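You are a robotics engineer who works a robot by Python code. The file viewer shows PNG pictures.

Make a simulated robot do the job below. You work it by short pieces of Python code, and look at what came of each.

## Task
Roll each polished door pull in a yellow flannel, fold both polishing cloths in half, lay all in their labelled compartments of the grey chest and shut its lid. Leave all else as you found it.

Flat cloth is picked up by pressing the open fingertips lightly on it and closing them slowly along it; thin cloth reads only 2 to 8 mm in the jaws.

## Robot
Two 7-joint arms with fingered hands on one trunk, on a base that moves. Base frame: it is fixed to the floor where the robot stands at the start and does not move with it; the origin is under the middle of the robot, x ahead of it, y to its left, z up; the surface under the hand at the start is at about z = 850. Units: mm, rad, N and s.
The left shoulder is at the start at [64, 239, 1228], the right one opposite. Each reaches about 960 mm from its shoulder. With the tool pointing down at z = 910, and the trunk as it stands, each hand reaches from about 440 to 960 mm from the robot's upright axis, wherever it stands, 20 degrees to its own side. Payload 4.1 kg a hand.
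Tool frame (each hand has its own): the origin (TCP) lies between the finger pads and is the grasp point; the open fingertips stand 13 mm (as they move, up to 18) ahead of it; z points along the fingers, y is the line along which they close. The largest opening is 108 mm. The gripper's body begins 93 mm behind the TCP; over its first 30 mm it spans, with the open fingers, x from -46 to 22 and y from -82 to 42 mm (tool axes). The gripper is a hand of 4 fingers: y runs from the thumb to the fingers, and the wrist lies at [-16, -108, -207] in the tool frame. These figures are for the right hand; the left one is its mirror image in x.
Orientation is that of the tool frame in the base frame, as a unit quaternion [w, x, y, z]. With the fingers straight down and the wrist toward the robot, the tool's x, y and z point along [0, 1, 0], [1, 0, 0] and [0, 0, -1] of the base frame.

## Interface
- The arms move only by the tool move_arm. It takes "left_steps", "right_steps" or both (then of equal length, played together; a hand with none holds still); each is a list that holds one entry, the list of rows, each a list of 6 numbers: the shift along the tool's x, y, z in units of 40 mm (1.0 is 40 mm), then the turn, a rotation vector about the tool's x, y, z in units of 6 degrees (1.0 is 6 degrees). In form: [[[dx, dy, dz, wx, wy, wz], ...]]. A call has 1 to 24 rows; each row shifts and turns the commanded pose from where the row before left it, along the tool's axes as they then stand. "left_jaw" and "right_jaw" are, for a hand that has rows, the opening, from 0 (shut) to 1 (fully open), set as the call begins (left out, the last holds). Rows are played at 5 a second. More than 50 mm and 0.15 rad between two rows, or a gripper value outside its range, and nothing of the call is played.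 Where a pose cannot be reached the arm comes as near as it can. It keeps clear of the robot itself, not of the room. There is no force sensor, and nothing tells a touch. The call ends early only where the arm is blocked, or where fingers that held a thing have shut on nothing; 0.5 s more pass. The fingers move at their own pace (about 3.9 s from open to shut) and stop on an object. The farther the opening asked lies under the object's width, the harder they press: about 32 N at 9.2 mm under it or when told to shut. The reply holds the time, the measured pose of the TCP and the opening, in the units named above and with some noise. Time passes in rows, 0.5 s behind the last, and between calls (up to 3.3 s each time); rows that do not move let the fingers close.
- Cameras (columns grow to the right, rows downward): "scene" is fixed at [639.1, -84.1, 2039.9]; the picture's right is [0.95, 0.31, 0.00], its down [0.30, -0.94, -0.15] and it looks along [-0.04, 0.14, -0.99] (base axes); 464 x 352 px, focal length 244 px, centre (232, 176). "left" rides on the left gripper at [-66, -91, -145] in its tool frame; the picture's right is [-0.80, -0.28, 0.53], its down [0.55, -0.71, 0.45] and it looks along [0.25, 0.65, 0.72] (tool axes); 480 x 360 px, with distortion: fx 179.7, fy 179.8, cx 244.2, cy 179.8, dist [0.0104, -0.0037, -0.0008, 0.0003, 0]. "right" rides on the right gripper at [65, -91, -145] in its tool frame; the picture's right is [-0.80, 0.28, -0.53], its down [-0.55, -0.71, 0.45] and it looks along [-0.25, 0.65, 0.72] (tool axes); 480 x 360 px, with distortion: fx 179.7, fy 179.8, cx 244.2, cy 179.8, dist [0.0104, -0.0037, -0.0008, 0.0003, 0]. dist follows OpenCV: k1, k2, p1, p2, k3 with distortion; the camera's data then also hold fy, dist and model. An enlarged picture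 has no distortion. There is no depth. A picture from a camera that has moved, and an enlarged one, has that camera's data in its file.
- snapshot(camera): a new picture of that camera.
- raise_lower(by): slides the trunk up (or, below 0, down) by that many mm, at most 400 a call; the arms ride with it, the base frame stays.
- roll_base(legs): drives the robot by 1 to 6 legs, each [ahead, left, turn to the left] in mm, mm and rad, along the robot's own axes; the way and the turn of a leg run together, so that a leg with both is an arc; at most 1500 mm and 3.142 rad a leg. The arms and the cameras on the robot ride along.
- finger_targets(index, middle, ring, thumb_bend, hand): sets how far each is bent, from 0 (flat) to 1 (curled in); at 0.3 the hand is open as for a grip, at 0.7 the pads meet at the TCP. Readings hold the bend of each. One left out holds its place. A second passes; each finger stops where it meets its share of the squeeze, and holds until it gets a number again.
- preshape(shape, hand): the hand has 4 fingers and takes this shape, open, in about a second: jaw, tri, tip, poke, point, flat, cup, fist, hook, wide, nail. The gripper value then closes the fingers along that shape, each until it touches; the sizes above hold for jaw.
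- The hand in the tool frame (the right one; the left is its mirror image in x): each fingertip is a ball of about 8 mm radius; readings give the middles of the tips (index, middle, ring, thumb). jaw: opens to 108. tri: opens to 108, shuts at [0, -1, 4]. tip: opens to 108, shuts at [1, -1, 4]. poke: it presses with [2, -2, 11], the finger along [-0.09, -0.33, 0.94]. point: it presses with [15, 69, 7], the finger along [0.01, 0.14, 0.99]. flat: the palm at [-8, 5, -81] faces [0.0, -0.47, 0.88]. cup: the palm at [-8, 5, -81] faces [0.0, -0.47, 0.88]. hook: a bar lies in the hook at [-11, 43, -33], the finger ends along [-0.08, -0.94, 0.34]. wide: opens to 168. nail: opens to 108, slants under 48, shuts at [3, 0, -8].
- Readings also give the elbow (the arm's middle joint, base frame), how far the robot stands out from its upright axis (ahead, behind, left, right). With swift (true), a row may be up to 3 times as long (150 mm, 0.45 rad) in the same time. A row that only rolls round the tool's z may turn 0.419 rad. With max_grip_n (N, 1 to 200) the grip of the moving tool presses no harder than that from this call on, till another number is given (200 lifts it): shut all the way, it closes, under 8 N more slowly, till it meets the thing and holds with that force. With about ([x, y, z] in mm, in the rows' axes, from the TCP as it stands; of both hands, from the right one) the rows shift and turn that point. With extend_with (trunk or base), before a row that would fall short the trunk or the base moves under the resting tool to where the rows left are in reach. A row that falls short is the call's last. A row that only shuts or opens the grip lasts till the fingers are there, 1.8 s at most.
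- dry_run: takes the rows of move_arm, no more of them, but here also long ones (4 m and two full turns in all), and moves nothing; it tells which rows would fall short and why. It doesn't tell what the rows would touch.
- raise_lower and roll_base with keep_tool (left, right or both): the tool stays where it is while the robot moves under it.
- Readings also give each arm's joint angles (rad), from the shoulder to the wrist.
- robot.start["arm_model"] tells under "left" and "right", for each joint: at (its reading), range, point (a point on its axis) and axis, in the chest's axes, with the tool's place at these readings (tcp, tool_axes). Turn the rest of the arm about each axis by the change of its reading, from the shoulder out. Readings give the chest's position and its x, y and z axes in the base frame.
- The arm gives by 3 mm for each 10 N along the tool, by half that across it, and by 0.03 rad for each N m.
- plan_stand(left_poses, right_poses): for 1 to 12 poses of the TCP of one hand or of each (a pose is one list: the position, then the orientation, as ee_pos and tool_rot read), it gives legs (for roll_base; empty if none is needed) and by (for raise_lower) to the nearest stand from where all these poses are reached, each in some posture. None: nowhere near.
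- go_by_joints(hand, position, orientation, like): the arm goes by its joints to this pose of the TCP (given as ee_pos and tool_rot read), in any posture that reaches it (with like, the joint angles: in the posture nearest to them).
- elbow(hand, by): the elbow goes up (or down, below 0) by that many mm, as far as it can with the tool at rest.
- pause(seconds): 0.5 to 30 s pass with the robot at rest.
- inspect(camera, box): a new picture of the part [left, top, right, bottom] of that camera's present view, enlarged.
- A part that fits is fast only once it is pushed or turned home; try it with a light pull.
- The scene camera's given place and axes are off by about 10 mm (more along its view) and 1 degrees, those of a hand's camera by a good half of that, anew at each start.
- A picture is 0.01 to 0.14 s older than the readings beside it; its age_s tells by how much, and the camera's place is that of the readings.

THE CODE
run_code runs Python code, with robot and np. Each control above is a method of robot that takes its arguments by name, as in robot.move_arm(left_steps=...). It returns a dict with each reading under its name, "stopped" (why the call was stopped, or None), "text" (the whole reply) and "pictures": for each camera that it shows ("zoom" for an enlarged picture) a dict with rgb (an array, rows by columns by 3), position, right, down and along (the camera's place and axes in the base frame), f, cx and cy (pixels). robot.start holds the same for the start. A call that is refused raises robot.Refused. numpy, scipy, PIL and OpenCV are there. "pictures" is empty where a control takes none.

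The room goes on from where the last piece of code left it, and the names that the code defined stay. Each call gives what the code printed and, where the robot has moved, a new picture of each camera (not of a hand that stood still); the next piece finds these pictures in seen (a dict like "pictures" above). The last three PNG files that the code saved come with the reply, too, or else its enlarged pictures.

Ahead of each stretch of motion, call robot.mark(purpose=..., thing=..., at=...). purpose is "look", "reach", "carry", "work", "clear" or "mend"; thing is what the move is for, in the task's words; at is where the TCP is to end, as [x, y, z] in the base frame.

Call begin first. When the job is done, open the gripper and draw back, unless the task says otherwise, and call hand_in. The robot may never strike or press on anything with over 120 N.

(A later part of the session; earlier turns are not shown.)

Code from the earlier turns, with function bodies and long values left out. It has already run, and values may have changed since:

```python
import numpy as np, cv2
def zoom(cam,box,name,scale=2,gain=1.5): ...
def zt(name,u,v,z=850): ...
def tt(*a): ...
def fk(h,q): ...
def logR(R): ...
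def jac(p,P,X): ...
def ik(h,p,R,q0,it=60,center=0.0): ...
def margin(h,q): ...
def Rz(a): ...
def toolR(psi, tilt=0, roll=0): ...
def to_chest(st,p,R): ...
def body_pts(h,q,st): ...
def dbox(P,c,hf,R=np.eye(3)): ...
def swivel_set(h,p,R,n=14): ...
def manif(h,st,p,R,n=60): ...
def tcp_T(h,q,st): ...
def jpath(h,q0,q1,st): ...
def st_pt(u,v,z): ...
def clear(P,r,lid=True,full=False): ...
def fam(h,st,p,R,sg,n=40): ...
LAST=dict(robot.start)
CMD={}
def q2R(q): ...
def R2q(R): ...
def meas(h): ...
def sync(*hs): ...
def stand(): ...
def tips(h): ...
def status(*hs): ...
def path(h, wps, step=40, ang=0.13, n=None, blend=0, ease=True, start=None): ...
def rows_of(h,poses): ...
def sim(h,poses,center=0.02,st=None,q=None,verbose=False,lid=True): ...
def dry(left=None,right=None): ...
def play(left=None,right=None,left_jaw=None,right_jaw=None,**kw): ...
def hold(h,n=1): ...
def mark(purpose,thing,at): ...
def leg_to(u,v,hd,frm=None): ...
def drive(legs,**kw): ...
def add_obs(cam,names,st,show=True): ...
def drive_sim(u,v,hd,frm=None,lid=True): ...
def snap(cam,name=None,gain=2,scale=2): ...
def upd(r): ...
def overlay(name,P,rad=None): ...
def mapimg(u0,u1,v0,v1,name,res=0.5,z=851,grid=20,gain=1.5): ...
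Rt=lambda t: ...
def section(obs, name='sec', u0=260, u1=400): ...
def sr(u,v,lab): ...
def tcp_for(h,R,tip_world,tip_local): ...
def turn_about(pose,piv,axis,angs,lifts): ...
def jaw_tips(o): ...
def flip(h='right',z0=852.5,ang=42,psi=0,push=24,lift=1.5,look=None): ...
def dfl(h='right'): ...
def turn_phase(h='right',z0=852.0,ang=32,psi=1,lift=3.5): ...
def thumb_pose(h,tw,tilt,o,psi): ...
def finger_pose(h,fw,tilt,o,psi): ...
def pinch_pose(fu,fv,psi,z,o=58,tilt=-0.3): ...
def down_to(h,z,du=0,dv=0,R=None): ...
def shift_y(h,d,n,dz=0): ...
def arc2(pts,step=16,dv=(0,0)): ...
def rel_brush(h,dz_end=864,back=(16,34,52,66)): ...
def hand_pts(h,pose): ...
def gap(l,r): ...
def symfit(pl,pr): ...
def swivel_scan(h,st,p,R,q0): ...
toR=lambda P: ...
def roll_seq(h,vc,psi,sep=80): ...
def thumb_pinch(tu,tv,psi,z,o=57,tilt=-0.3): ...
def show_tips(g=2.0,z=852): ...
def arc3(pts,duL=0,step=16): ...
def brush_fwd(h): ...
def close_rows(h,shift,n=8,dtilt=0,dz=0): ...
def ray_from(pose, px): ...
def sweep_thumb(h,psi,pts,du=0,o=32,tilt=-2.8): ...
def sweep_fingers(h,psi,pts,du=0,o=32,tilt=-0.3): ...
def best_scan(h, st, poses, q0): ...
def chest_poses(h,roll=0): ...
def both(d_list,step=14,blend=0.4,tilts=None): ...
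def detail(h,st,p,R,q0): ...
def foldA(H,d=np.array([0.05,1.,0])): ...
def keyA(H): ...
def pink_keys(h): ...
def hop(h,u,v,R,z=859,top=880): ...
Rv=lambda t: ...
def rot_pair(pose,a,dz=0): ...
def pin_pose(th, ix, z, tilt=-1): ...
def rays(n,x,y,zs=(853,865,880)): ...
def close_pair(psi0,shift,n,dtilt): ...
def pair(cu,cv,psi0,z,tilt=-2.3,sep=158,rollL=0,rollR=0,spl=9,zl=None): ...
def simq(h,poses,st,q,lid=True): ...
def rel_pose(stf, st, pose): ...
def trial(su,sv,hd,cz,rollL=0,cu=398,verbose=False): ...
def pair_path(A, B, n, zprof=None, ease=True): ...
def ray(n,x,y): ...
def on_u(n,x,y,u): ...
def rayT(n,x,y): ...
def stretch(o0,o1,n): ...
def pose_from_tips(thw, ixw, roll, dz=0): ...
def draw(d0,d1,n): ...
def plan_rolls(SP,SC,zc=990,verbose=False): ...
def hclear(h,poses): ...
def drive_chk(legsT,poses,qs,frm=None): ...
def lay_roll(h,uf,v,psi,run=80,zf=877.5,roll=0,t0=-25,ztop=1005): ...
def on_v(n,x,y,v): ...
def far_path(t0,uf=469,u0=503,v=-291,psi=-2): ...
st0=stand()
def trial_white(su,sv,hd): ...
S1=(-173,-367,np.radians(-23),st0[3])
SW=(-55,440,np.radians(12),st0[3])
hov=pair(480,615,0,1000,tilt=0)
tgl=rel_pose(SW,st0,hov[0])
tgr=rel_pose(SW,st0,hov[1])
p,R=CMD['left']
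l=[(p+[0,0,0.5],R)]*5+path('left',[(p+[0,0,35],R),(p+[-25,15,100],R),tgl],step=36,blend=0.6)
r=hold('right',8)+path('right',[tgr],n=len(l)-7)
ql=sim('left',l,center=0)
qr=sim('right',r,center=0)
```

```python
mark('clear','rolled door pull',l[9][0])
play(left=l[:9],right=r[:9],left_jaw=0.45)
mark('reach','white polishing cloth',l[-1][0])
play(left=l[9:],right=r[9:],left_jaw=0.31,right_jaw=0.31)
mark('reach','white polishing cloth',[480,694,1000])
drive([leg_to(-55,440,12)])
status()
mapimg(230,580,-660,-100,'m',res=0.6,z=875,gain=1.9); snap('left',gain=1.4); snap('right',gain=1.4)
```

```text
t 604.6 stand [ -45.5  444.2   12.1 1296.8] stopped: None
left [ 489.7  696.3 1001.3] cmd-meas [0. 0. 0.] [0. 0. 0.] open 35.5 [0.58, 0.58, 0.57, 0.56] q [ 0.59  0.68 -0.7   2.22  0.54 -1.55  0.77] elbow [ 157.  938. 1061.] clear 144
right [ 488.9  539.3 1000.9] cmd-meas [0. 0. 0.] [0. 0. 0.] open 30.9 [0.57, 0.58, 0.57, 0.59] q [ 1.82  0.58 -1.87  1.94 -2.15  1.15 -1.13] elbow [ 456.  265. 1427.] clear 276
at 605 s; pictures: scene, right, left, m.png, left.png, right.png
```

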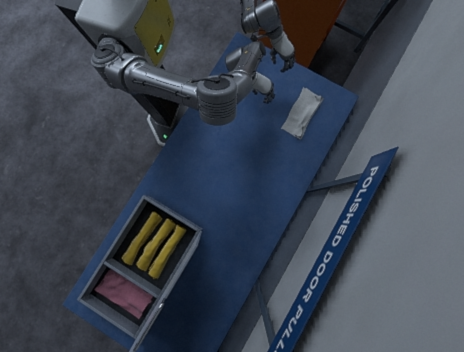

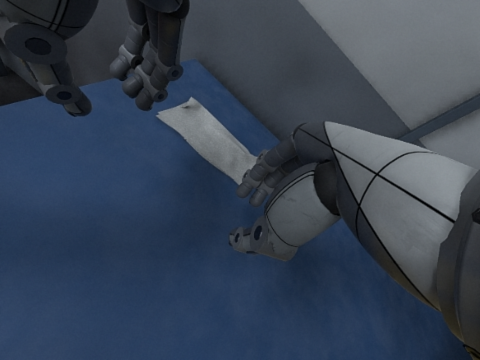

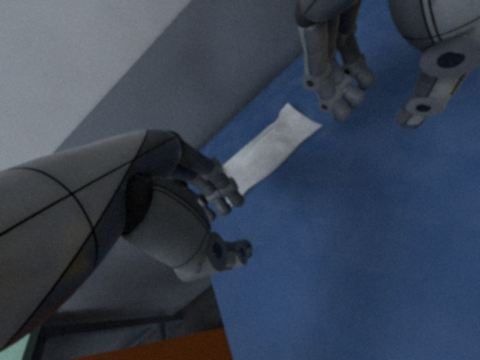

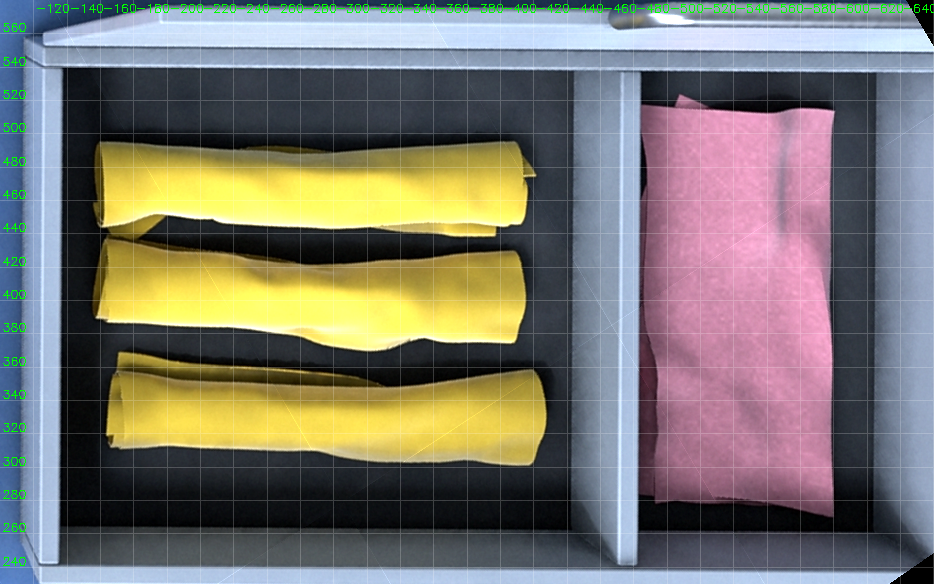

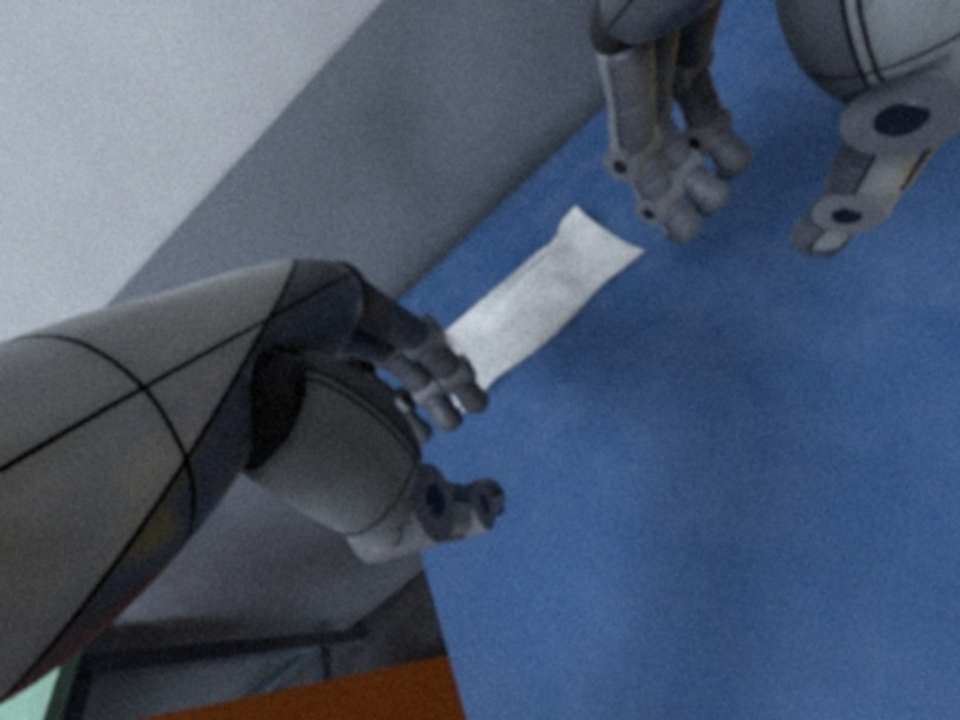

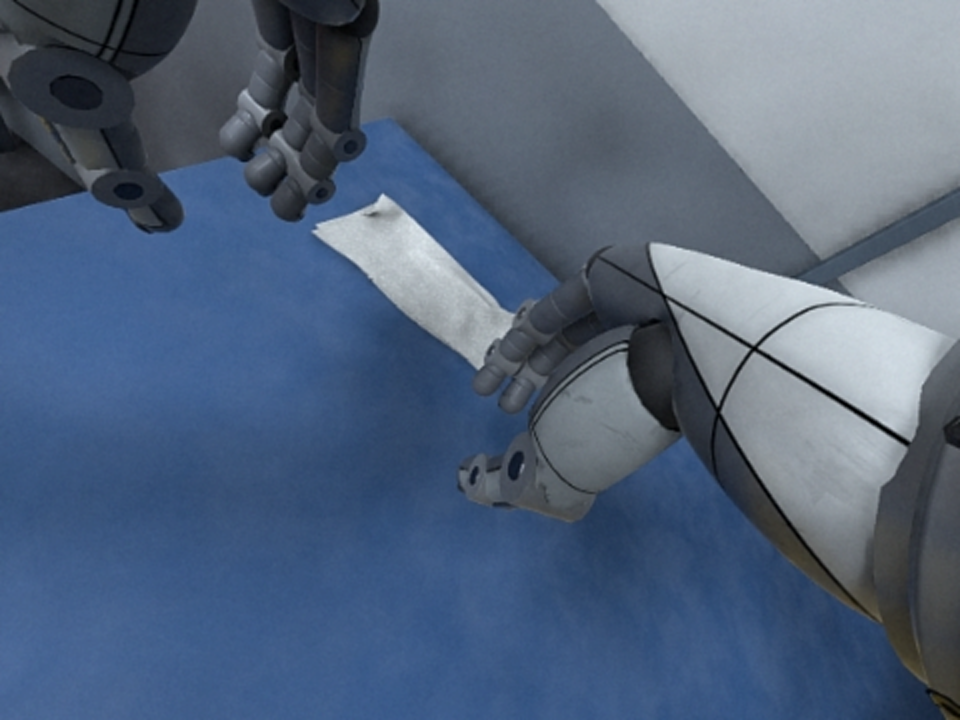

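```python
hv=pair(735,626,0,912,tilt=0.5)
l=path('left',[(hv[0][0]+[-40,0,25],hv[0][1]),hv[0]],step=36,blend=0.6); r=path('right',[(hv[1][0]+[-40,0,25],hv[1][1]),hv[1]],n=len(l),blend=0.6)
print(gap(l,r).min()); sim('left',l,center=0); sim('right',r,center=0)
mark('reach','white polishing cloth',r[-1][0])
play(left=l,right=r); status()
snap('left',gain=1.3); snap('right',gain=1.3)
```

```text
13.0
left sim rows 9 err 0.0 min clear 143.0 min margin 0.36 q end [ 0.97  0.35 -0.8   1.06  0.68 -0.99  0.39]
right sim rows 9 err 0.0 min clear 185.0 min margin 0.64 q end [ 1.52  0.44 -1.88  0.91 -1.83  0.7  -2.  ]
t 606.8 stand [ -43.   445.4   12.1 1296.8] stopped: None
left [735.6 706.1 911.1] cmd-meas [-0.6 -1.1  0.9] [-0.1 -0.2  0.1] open 35.5 [0.58, 0.58, 0.57, 0.56] q [ 0.97  0.35 -0.79  1.09  0.66 -1.02  0.4 ] elbow [ 295.  816. 1114.] clear 186
right [735.7 547.5 911.9] cmd-meas [-0.7 -0.5  0.1] [ 0.  -0.1 -0. ] open 30.9 [0.57, 0.58, 0.57, 0.59] q [ 1.52  0.46 -1.86  0.94 -1.86  0.71 -1.97] elbow [ 470.  279. 1299.] clear 191
at 607 s; pictures: scene, right, left, left.png, right.png
```

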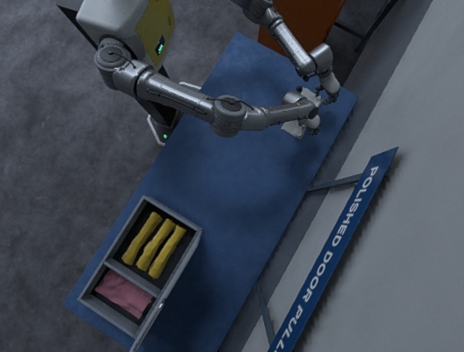

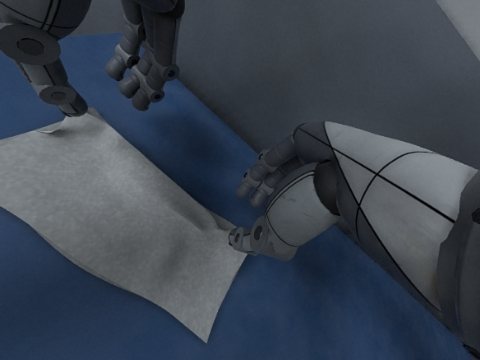

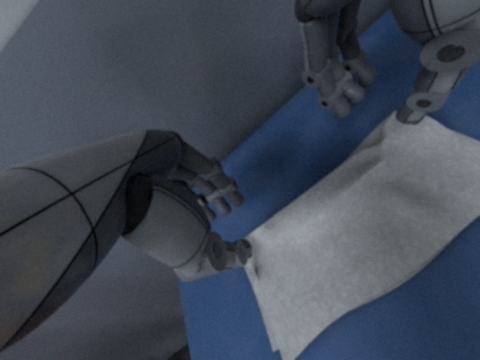

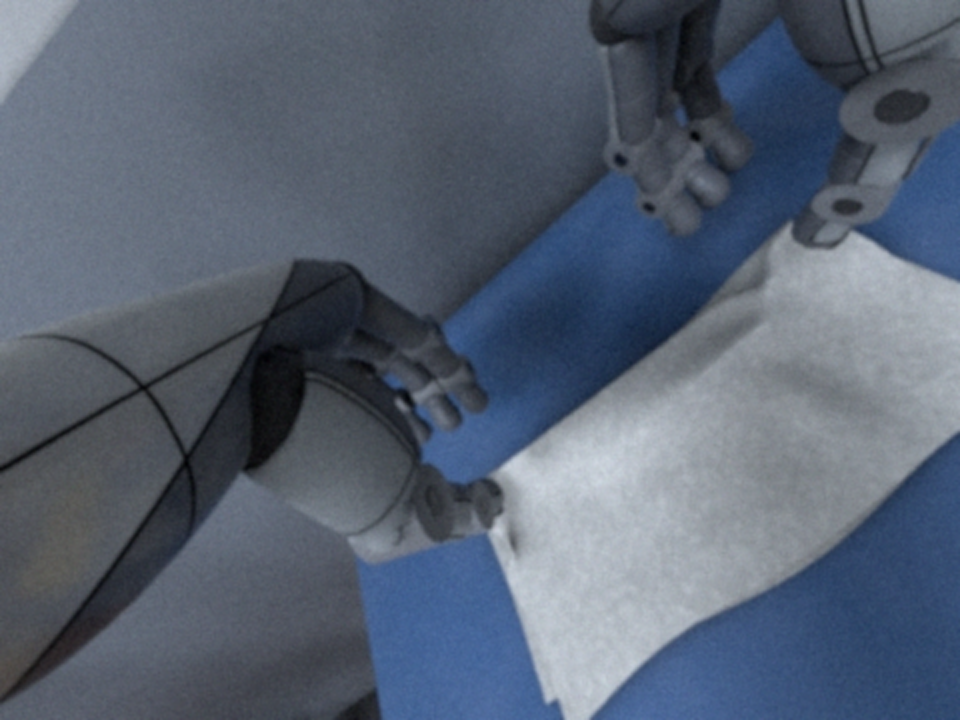

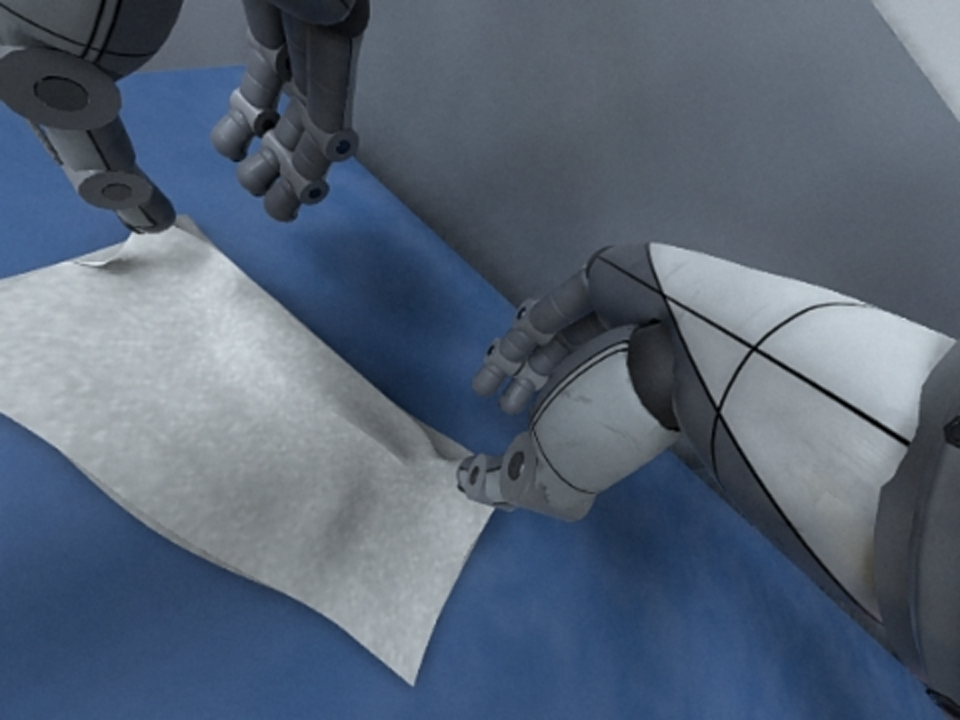

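```python
print('near R corner',zt('right',413,686,853),' botL corner',zt('left',547,701,852),'topL',zt('left',575,730,853))
print('lower lobe L corner',zt('right',186,216,853),zt('right',186,216,858))
print('lower lobe near right hand',zt('right',450,440,855),zt('right',420,421,855),zt('left',735,273,855),zt('left',780,232,855))
print('kink',tt(('left',765,287),('right',437,455)),'gusset',tt(('left',762,318),('right',403,457)))
print('upper lobe left',zt('right',235,265,866),zt('right',235,265,873),zt('left',545,432,866),zt('left',545,432,873))
```

```text
near R corner [638.9 501.3 853. ]  botL corner [646.7 752.3 852. ] topL [634.1 745.1 853. ]
lower lobe L corner [752.9 746.2 853. ] [750.  742.6 858. ]
lower lobe near right hand [746.6 548.  855. ] [743.7 570.7 855. ] [748.8 543.  855. ] [750.6 511.7 855. ]
kink (array([720.8, 555.7, 879.2]), array([0.5, 0.5])) gusset (array([708.1, 570.6, 882.4]), array([0.4, 0.4]))
upper lobe left [741.1 702.2 866. ] [737.2 698.3 873. ] [741.8 680.4 866. ] [737.9 679.3 873. ]
at 607 s; pictures: none, as the robot has not moved
```

```python
pk=pair(738.5,626,0,861,tilt=0.8); PL=(pk[0][0]+[1,0,0],pk[0][1]); PR=(pk[1][0]+[-1,0,0],pk[1][1])
l=path('left',[(PL[0]+[3,0,28],PL[1]),(PL[0]+[0,0,7],PL[1]),PL],n=7,blend=0.2); r=path('right',[(PR[0]+[3,0,28],PR[1]),(PR[0]+[0,0,7],PR[1]),PR],n=7,blend=0.2)
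mark('reach','white polishing cloth',PR[0])
play(left=l,right=r,left_jaw=27.5/108,right_jaw=27/108); status(); print(tips('left').round(1),tips('right').round(1))
zoom('right',(40,30,200,150),'zr',gain=1.4); zoom('left',(290,40,450,160),'zl',gain=1.4)
```

```text
t 608.7 stand [ -45.2  444.7   12.1 1297. ] stopped: None
left [740.4 705.9 862.8] cmd-meas [-0.9 -0.9 -1.8] [-0.3  0.   0.1] open 26.5 [0.6, 0.6, 0.6, 0.6] q [ 0.96  0.28 -0.81  0.91  0.67 -0.89  0.34] elbow [ 299.  792. 1106.] clear 142
right [738.3 547.8 863.6] cmd-meas [-0.8 -0.8 -2.6] [ 0. -0. -0.] open 26.2 [0.6, 0.6, 0.6, 0.6] q [ 1.44  0.38 -1.86  0.8  -1.86  0.66 -2.02] elbow [ 463.  295. 1257.] clear 142
[[759.7 694.4 858.6]
 [762.8 711.6 858.8]
 [766.8 730.3 862.2]
 [720.2 710.4 859.9]] [[757.5 559.1 859.4]
 [760.1 541.4 859.5]
 [763.7 523.7 863.6]
 [716.9 543.5 861.4]]
at 609 s; pictures: scene, right, left, zr.png, zl.png
```

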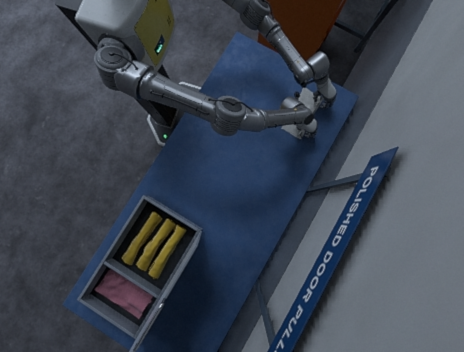

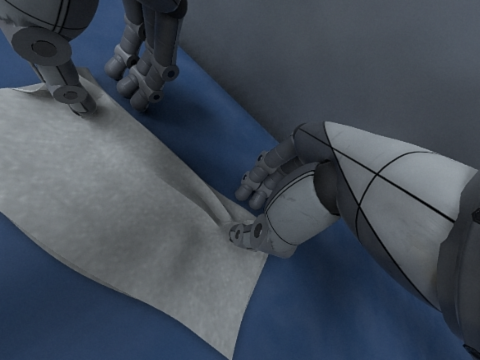

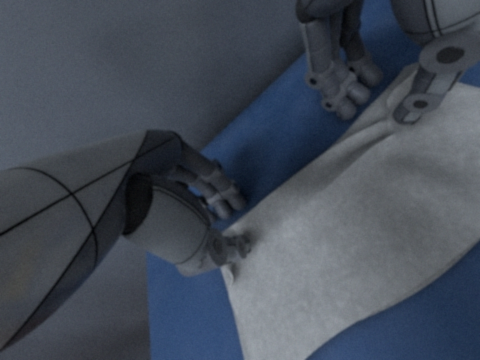

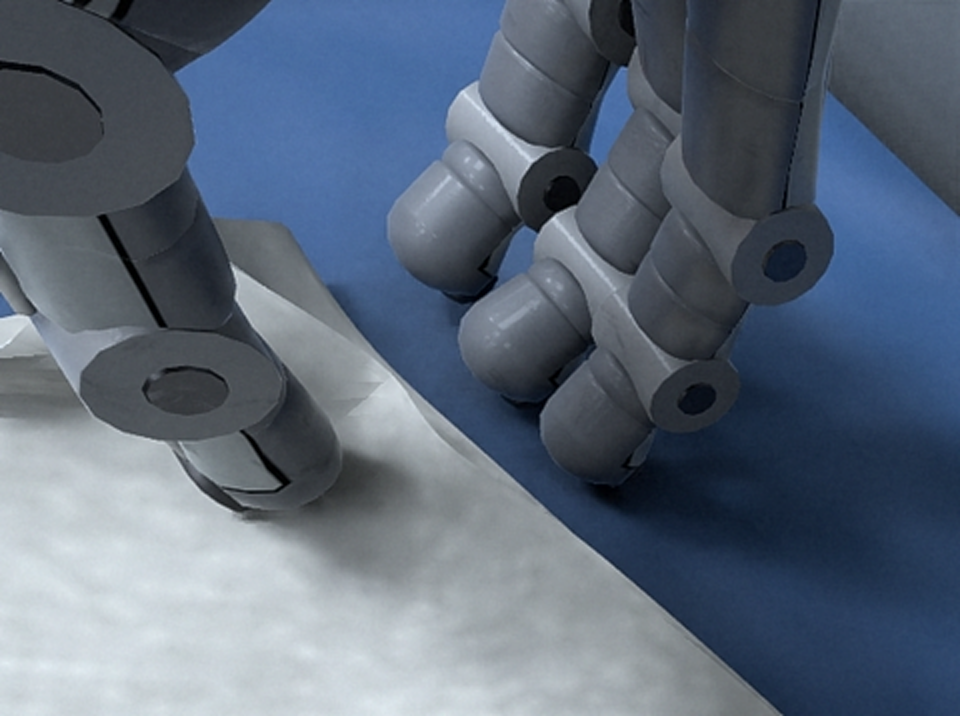

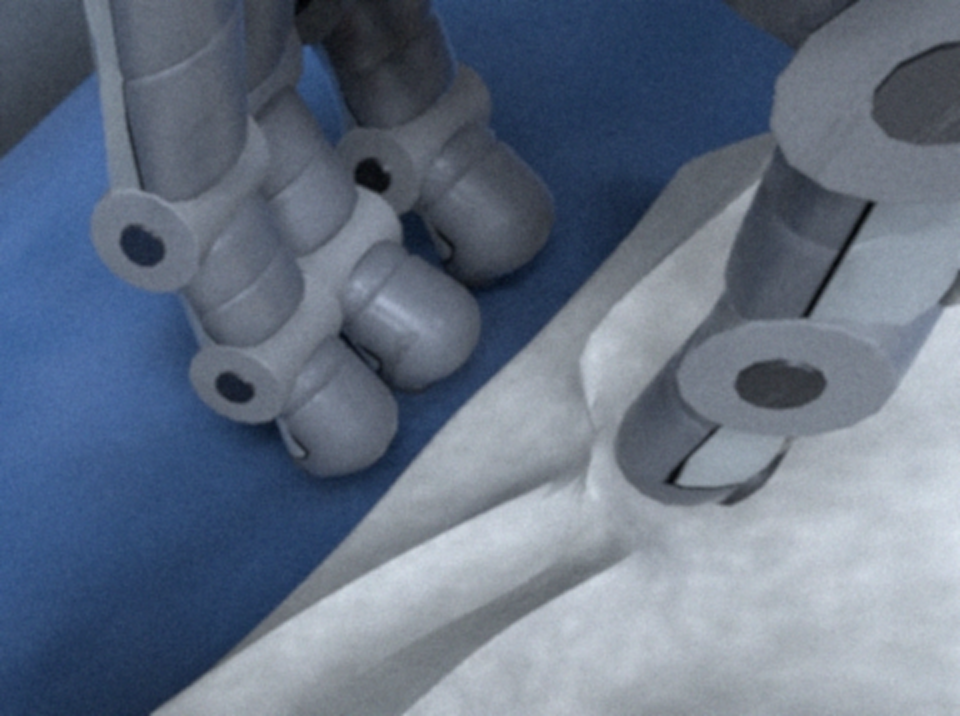

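```python
l,r=close_pair(0,-9,5,-0.8); l+=[l[-1]]; r+=[r[-1]]
mark('work','white polishing cloth',r[-1][0])
play(left=l,right=r,left_jaw=0,right_jaw=0,max_grip_n=7.5)
status(); print(tips('left').round(1),tips('right').round(1))
zoom('right',(50,50,180,148),'zr',gain=1.4); zoom('left',(310,55,440,153),'zl',gain=1.4)
```

```text
t 610.4 stand [ -45.7  444.7   12.1 1296.8] stopped: None
left [731.4 704.8 864.1] cmd-meas [-0.9  0.2 -3.1] [-0.2  0.1  0.3] open 0.0 [0.69, 0.71, 0.72, 0.7] q [ 0.92  0.3  -0.8   0.99  0.63 -0.91  0.37] elbow [ 289.  802. 1096.] clear 141
right [729.2 548.  864.6] cmd-meas [-0.7 -1.  -3.6] [-0.2 -0.  -0. ] open 0.0 [0.7, 0.71, 0.71, 0.7] q [ 1.45  0.4  -1.88  0.87 -1.92  0.66 -1.93] elbow [ 465.  291. 1265.] clear 142
[[734.3 695.9 859.5]
 [735.3 714.6 858.8]
 [736.3 732.2 863.8]
 [721.8 705.  860. ]] [[732.4 557.1 859.9]
 [734.7 540.1 859.1]
 [734.4 520.2 863.4]
 [719.  546.9 860.2]]
at 611 s; pictures: scene, right, left, zr.png, zl.png
```

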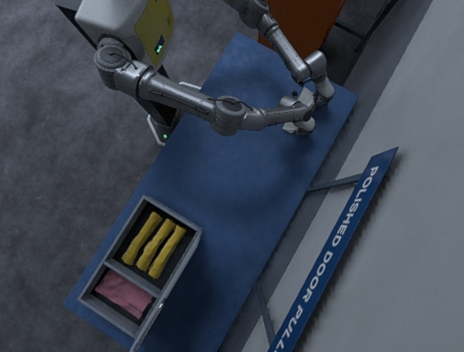

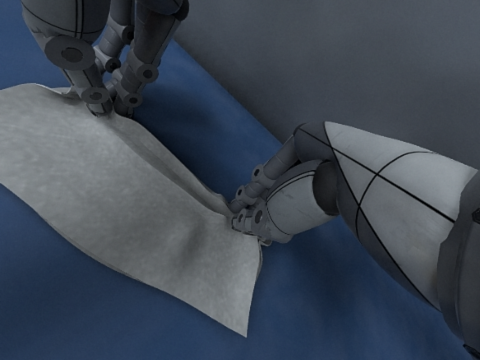

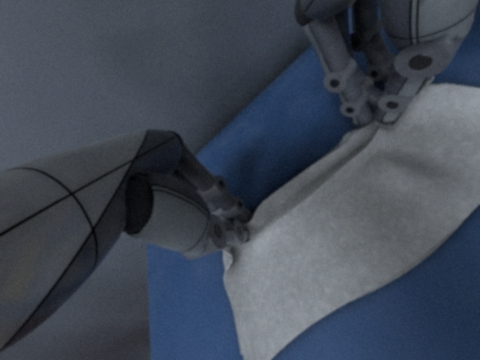

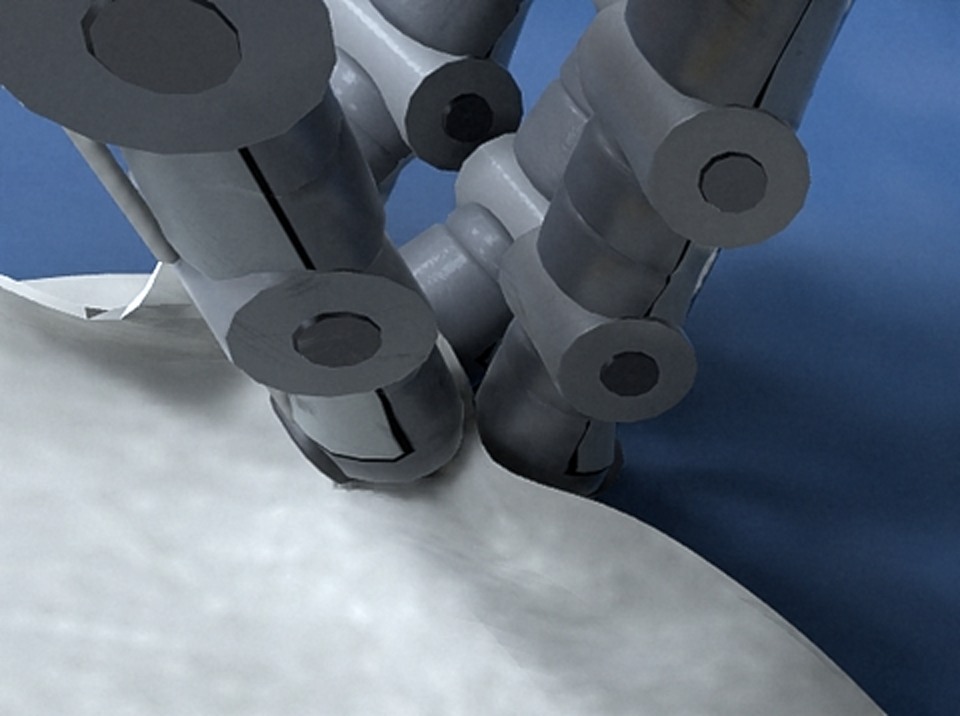

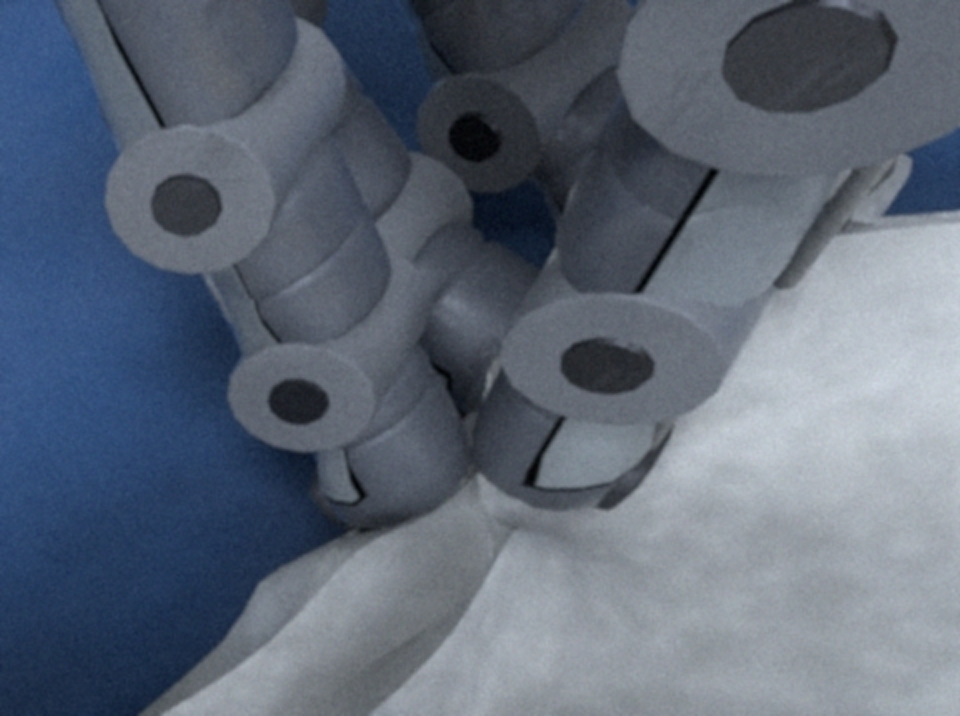

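```python
snap('left',gain=1.3); snap('right',gain=1.3); mapimg(600,790,470,790,'m',res=0.35,z=855,gain=1.25)
print(zt('right',494,675,853))
```

```text
[647.6 495.4 853. ]
at 611 s; pictures: left.png, right.png, m.png
```

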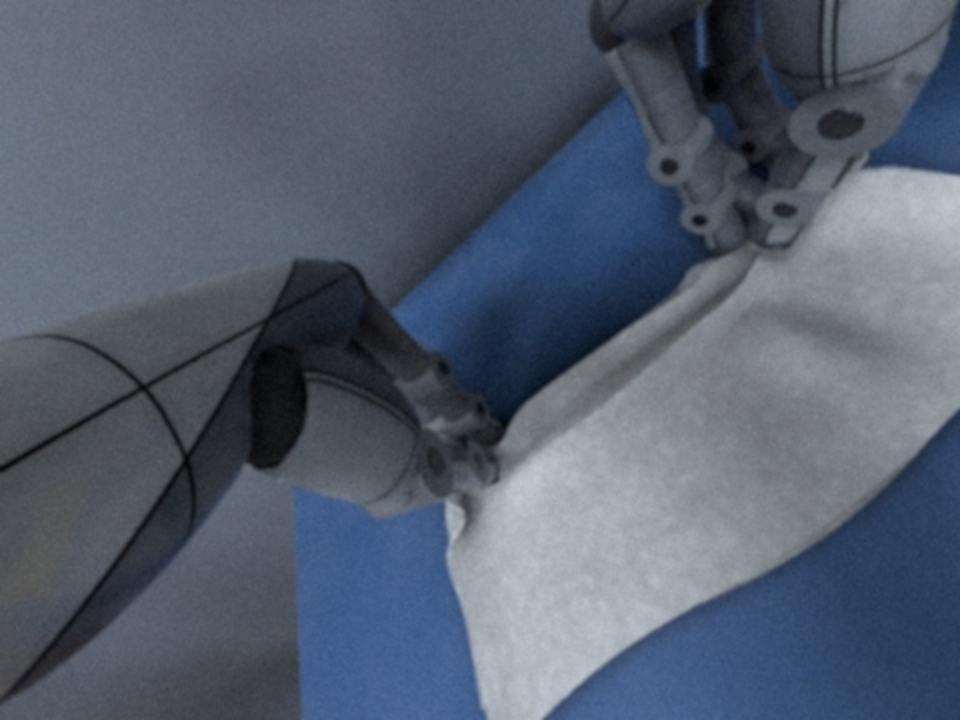

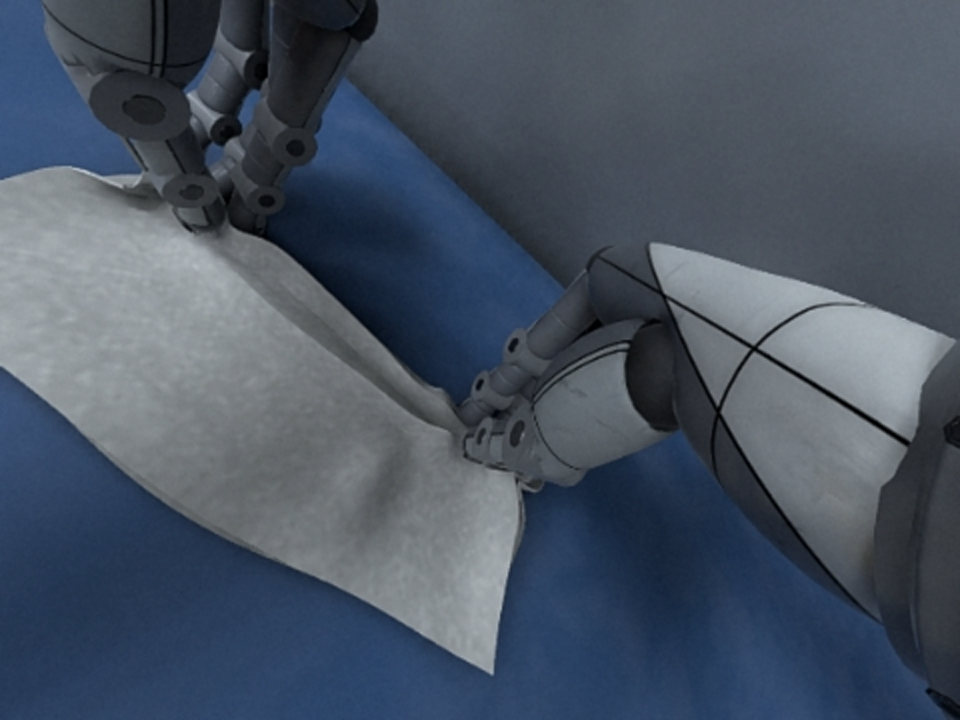

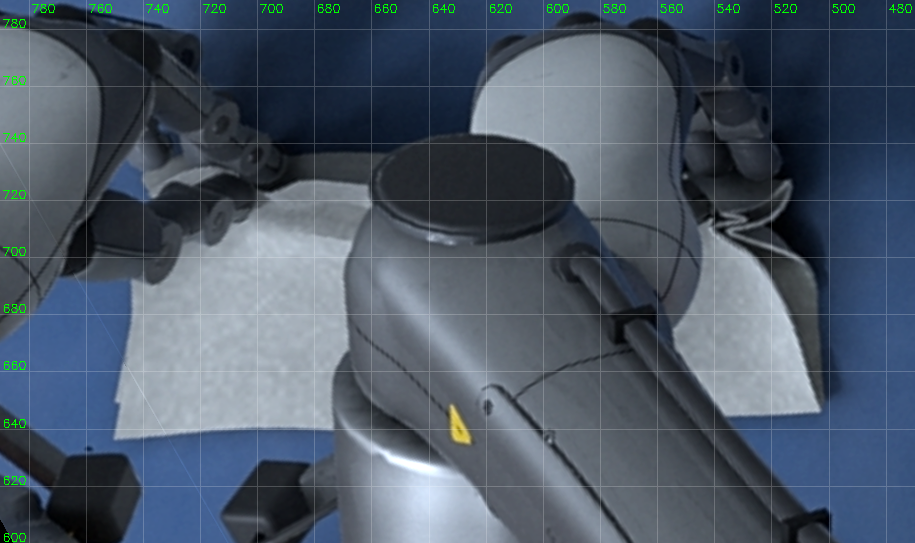

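```python
l,r=both([(-2,0,28)],step=7)
mark('carry','white polishing cloth',r[-1][0])
play(left=l,right=r)
status()
zoom('right',(50,50,180,148),'zr',gain=1.4); zoom('left',(310,55,440,153),'zl',gain=1.4)
```

```text
t 613.3 stand [ -43.2  445.4   12.1 1296.3] stopped: None
left [728.7 705.3 888.4] cmd-meas [-0.2 -0.3  0.6] [-0.2 -0.1  0.3] open 0.0 [0.69, 0.71, 0.72, 0.7] q [ 0.93  0.35 -0.81  1.09  0.64 -0.97  0.41] elbow [ 287.  817. 1101.] clear 167
right [726.5 547.3 888.4] cmd-meas [ 0.  -0.3  0.6] [-0.1 -0.1 -0. ] open 0.0 [0.69, 0.71, 0.71, 0.7] q [ 1.5   0.44 -1.88  0.96 -1.92  0.69 -1.89] elbow [ 469.  283. 1288.] clear 166
at 613 s; pictures: scene, right, left, zr.png, zl.png
```

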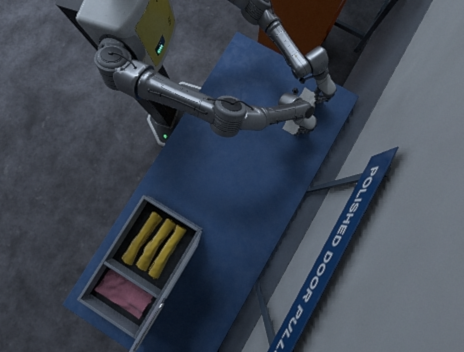

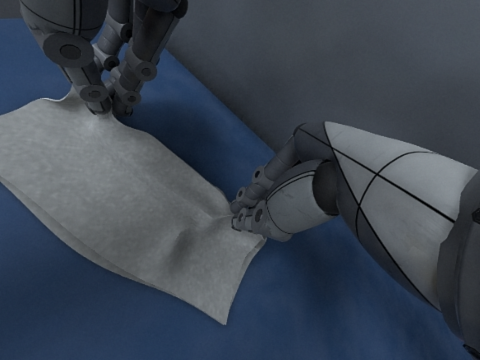

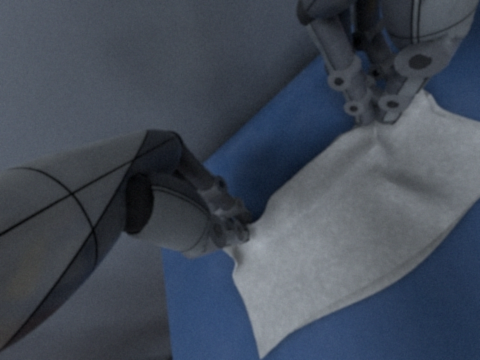

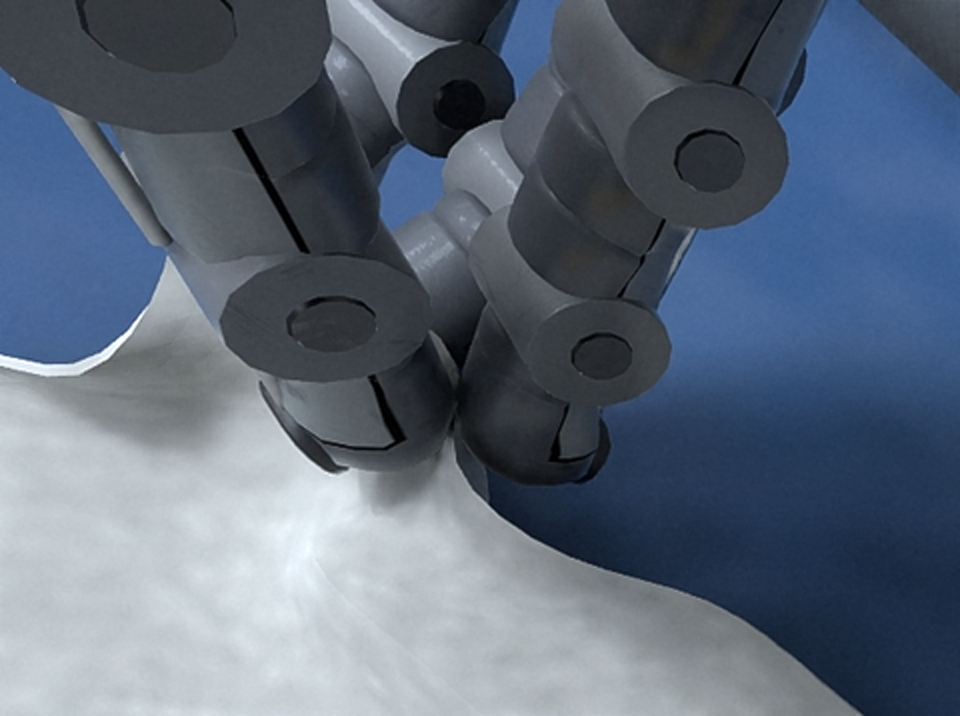

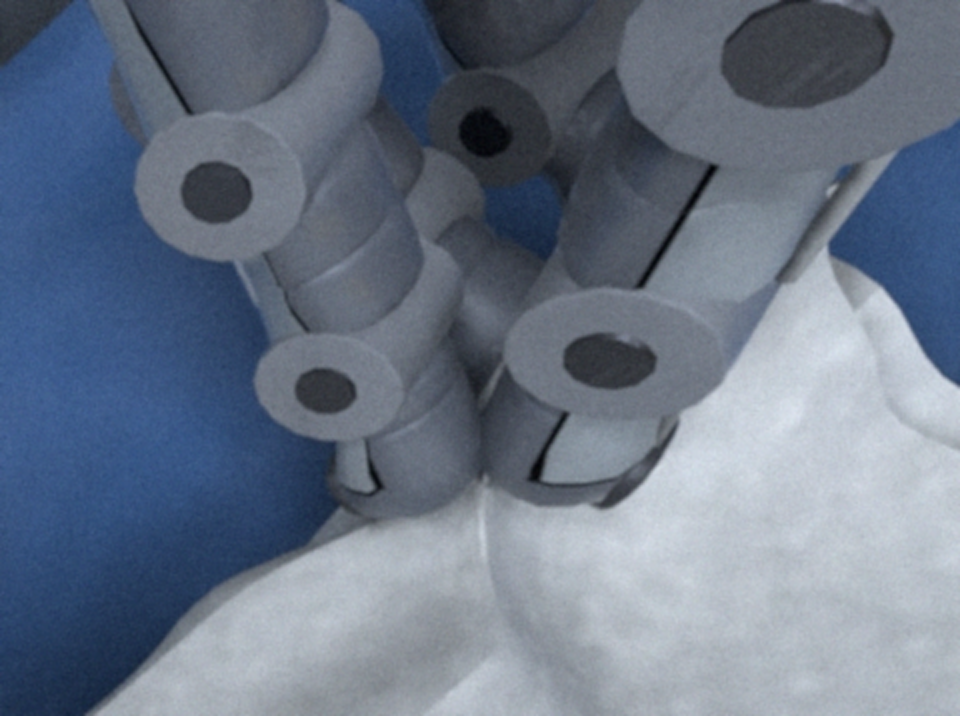

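```python
snap('left',gain=1.3); snap('right',gain=1.3); mapimg(620,780,470,600,'m',res=0.2,z=870,gain=1.4)
```

```text
at 613 s; pictures: left.png, right.png, m.png
```

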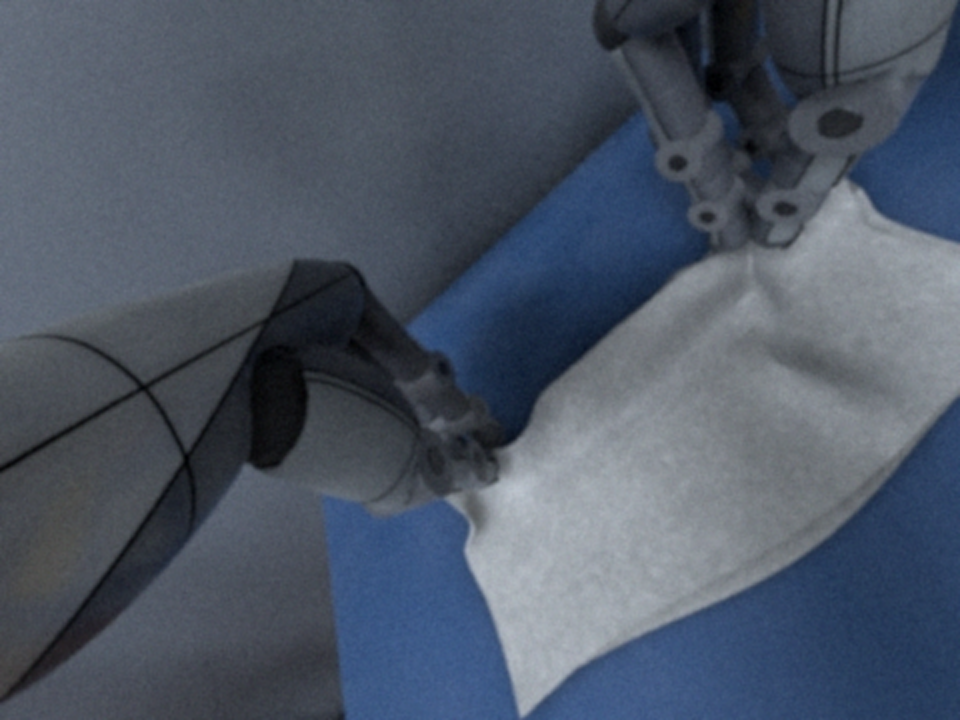

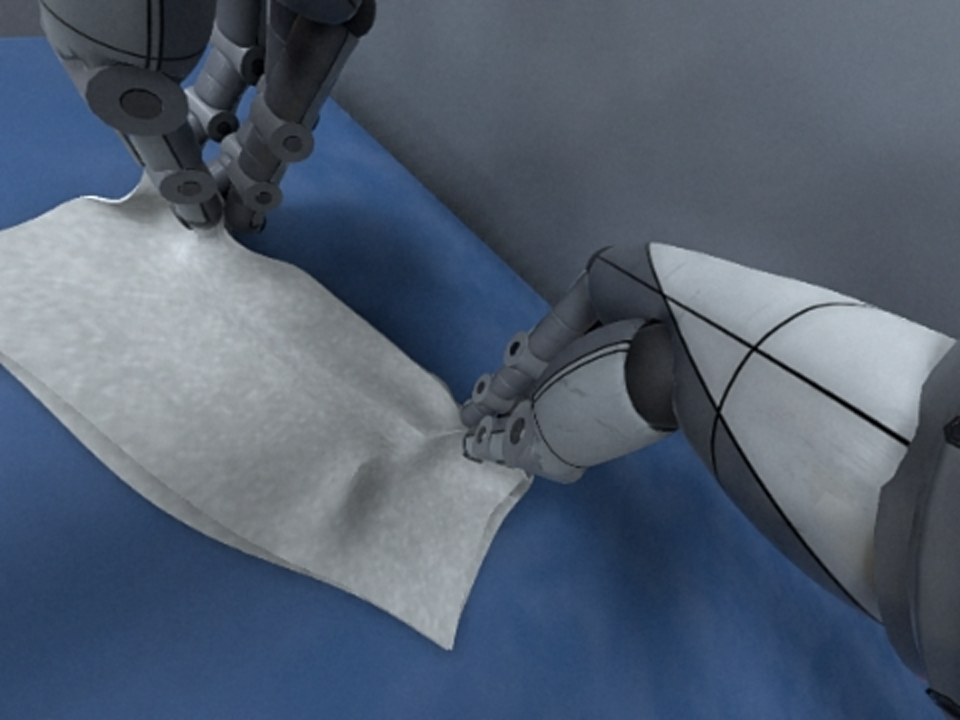

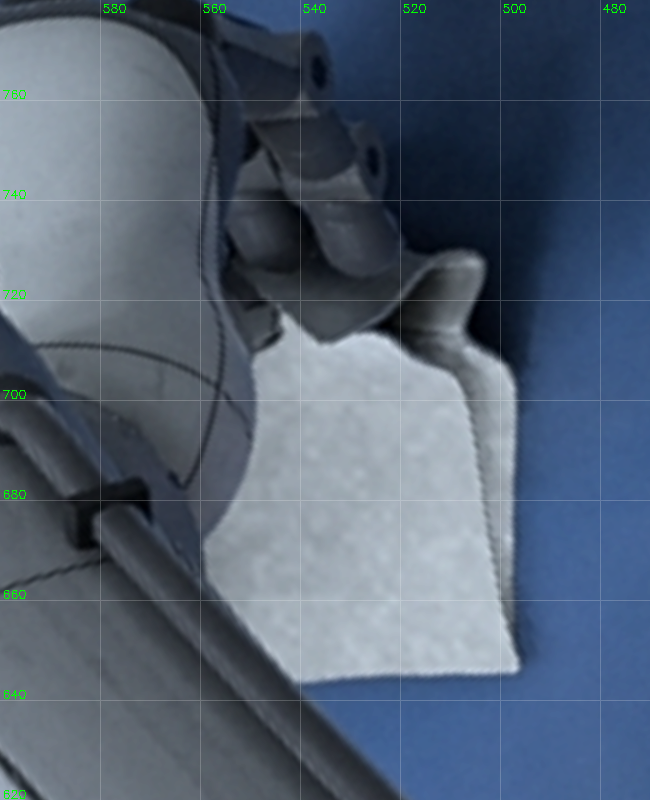

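```python
l,r=both([(-12,0,35),(-45,-3,75),(-75,-6,105)],step=13,blend=0.4)
mark('carry','white polishing cloth',r[-1][0])
play(left=l,right=r)
status()
snap('left',gain=1.3); snap('right',gain=1.3); mapimg(580,740,470,600,'m',res=0.2,z=930,gain=1.4)
```

```text
t 616.2 stand [ -43.8  445.6   12.1 1296. ] stopped: None
left [653.5 699.6 993.1] cmd-meas [-0.  -0.6  0.9] [-0.2 -0.1  0.1] open 0.0 [0.69, 0.71, 0.72, 0.7] q [ 0.86  0.51 -0.72  1.63  0.62 -1.32  0.57] elbow [ 254.  879. 1101.] clear 173
right [651.2 541.8 993.6] cmd-meas [ 0.3 -0.8  0.4] [-0.2 -0.  -0. ] open 0.0 [0.69, 0.71, 0.71, 0.7] q [ 1.74  0.61 -1.91  1.43 -1.97  0.86 -1.62] elbow [ 465.  247. 1396.] clear 270
at 617 s; pictures: scene, right, left, left.png, right.png, m.png
```

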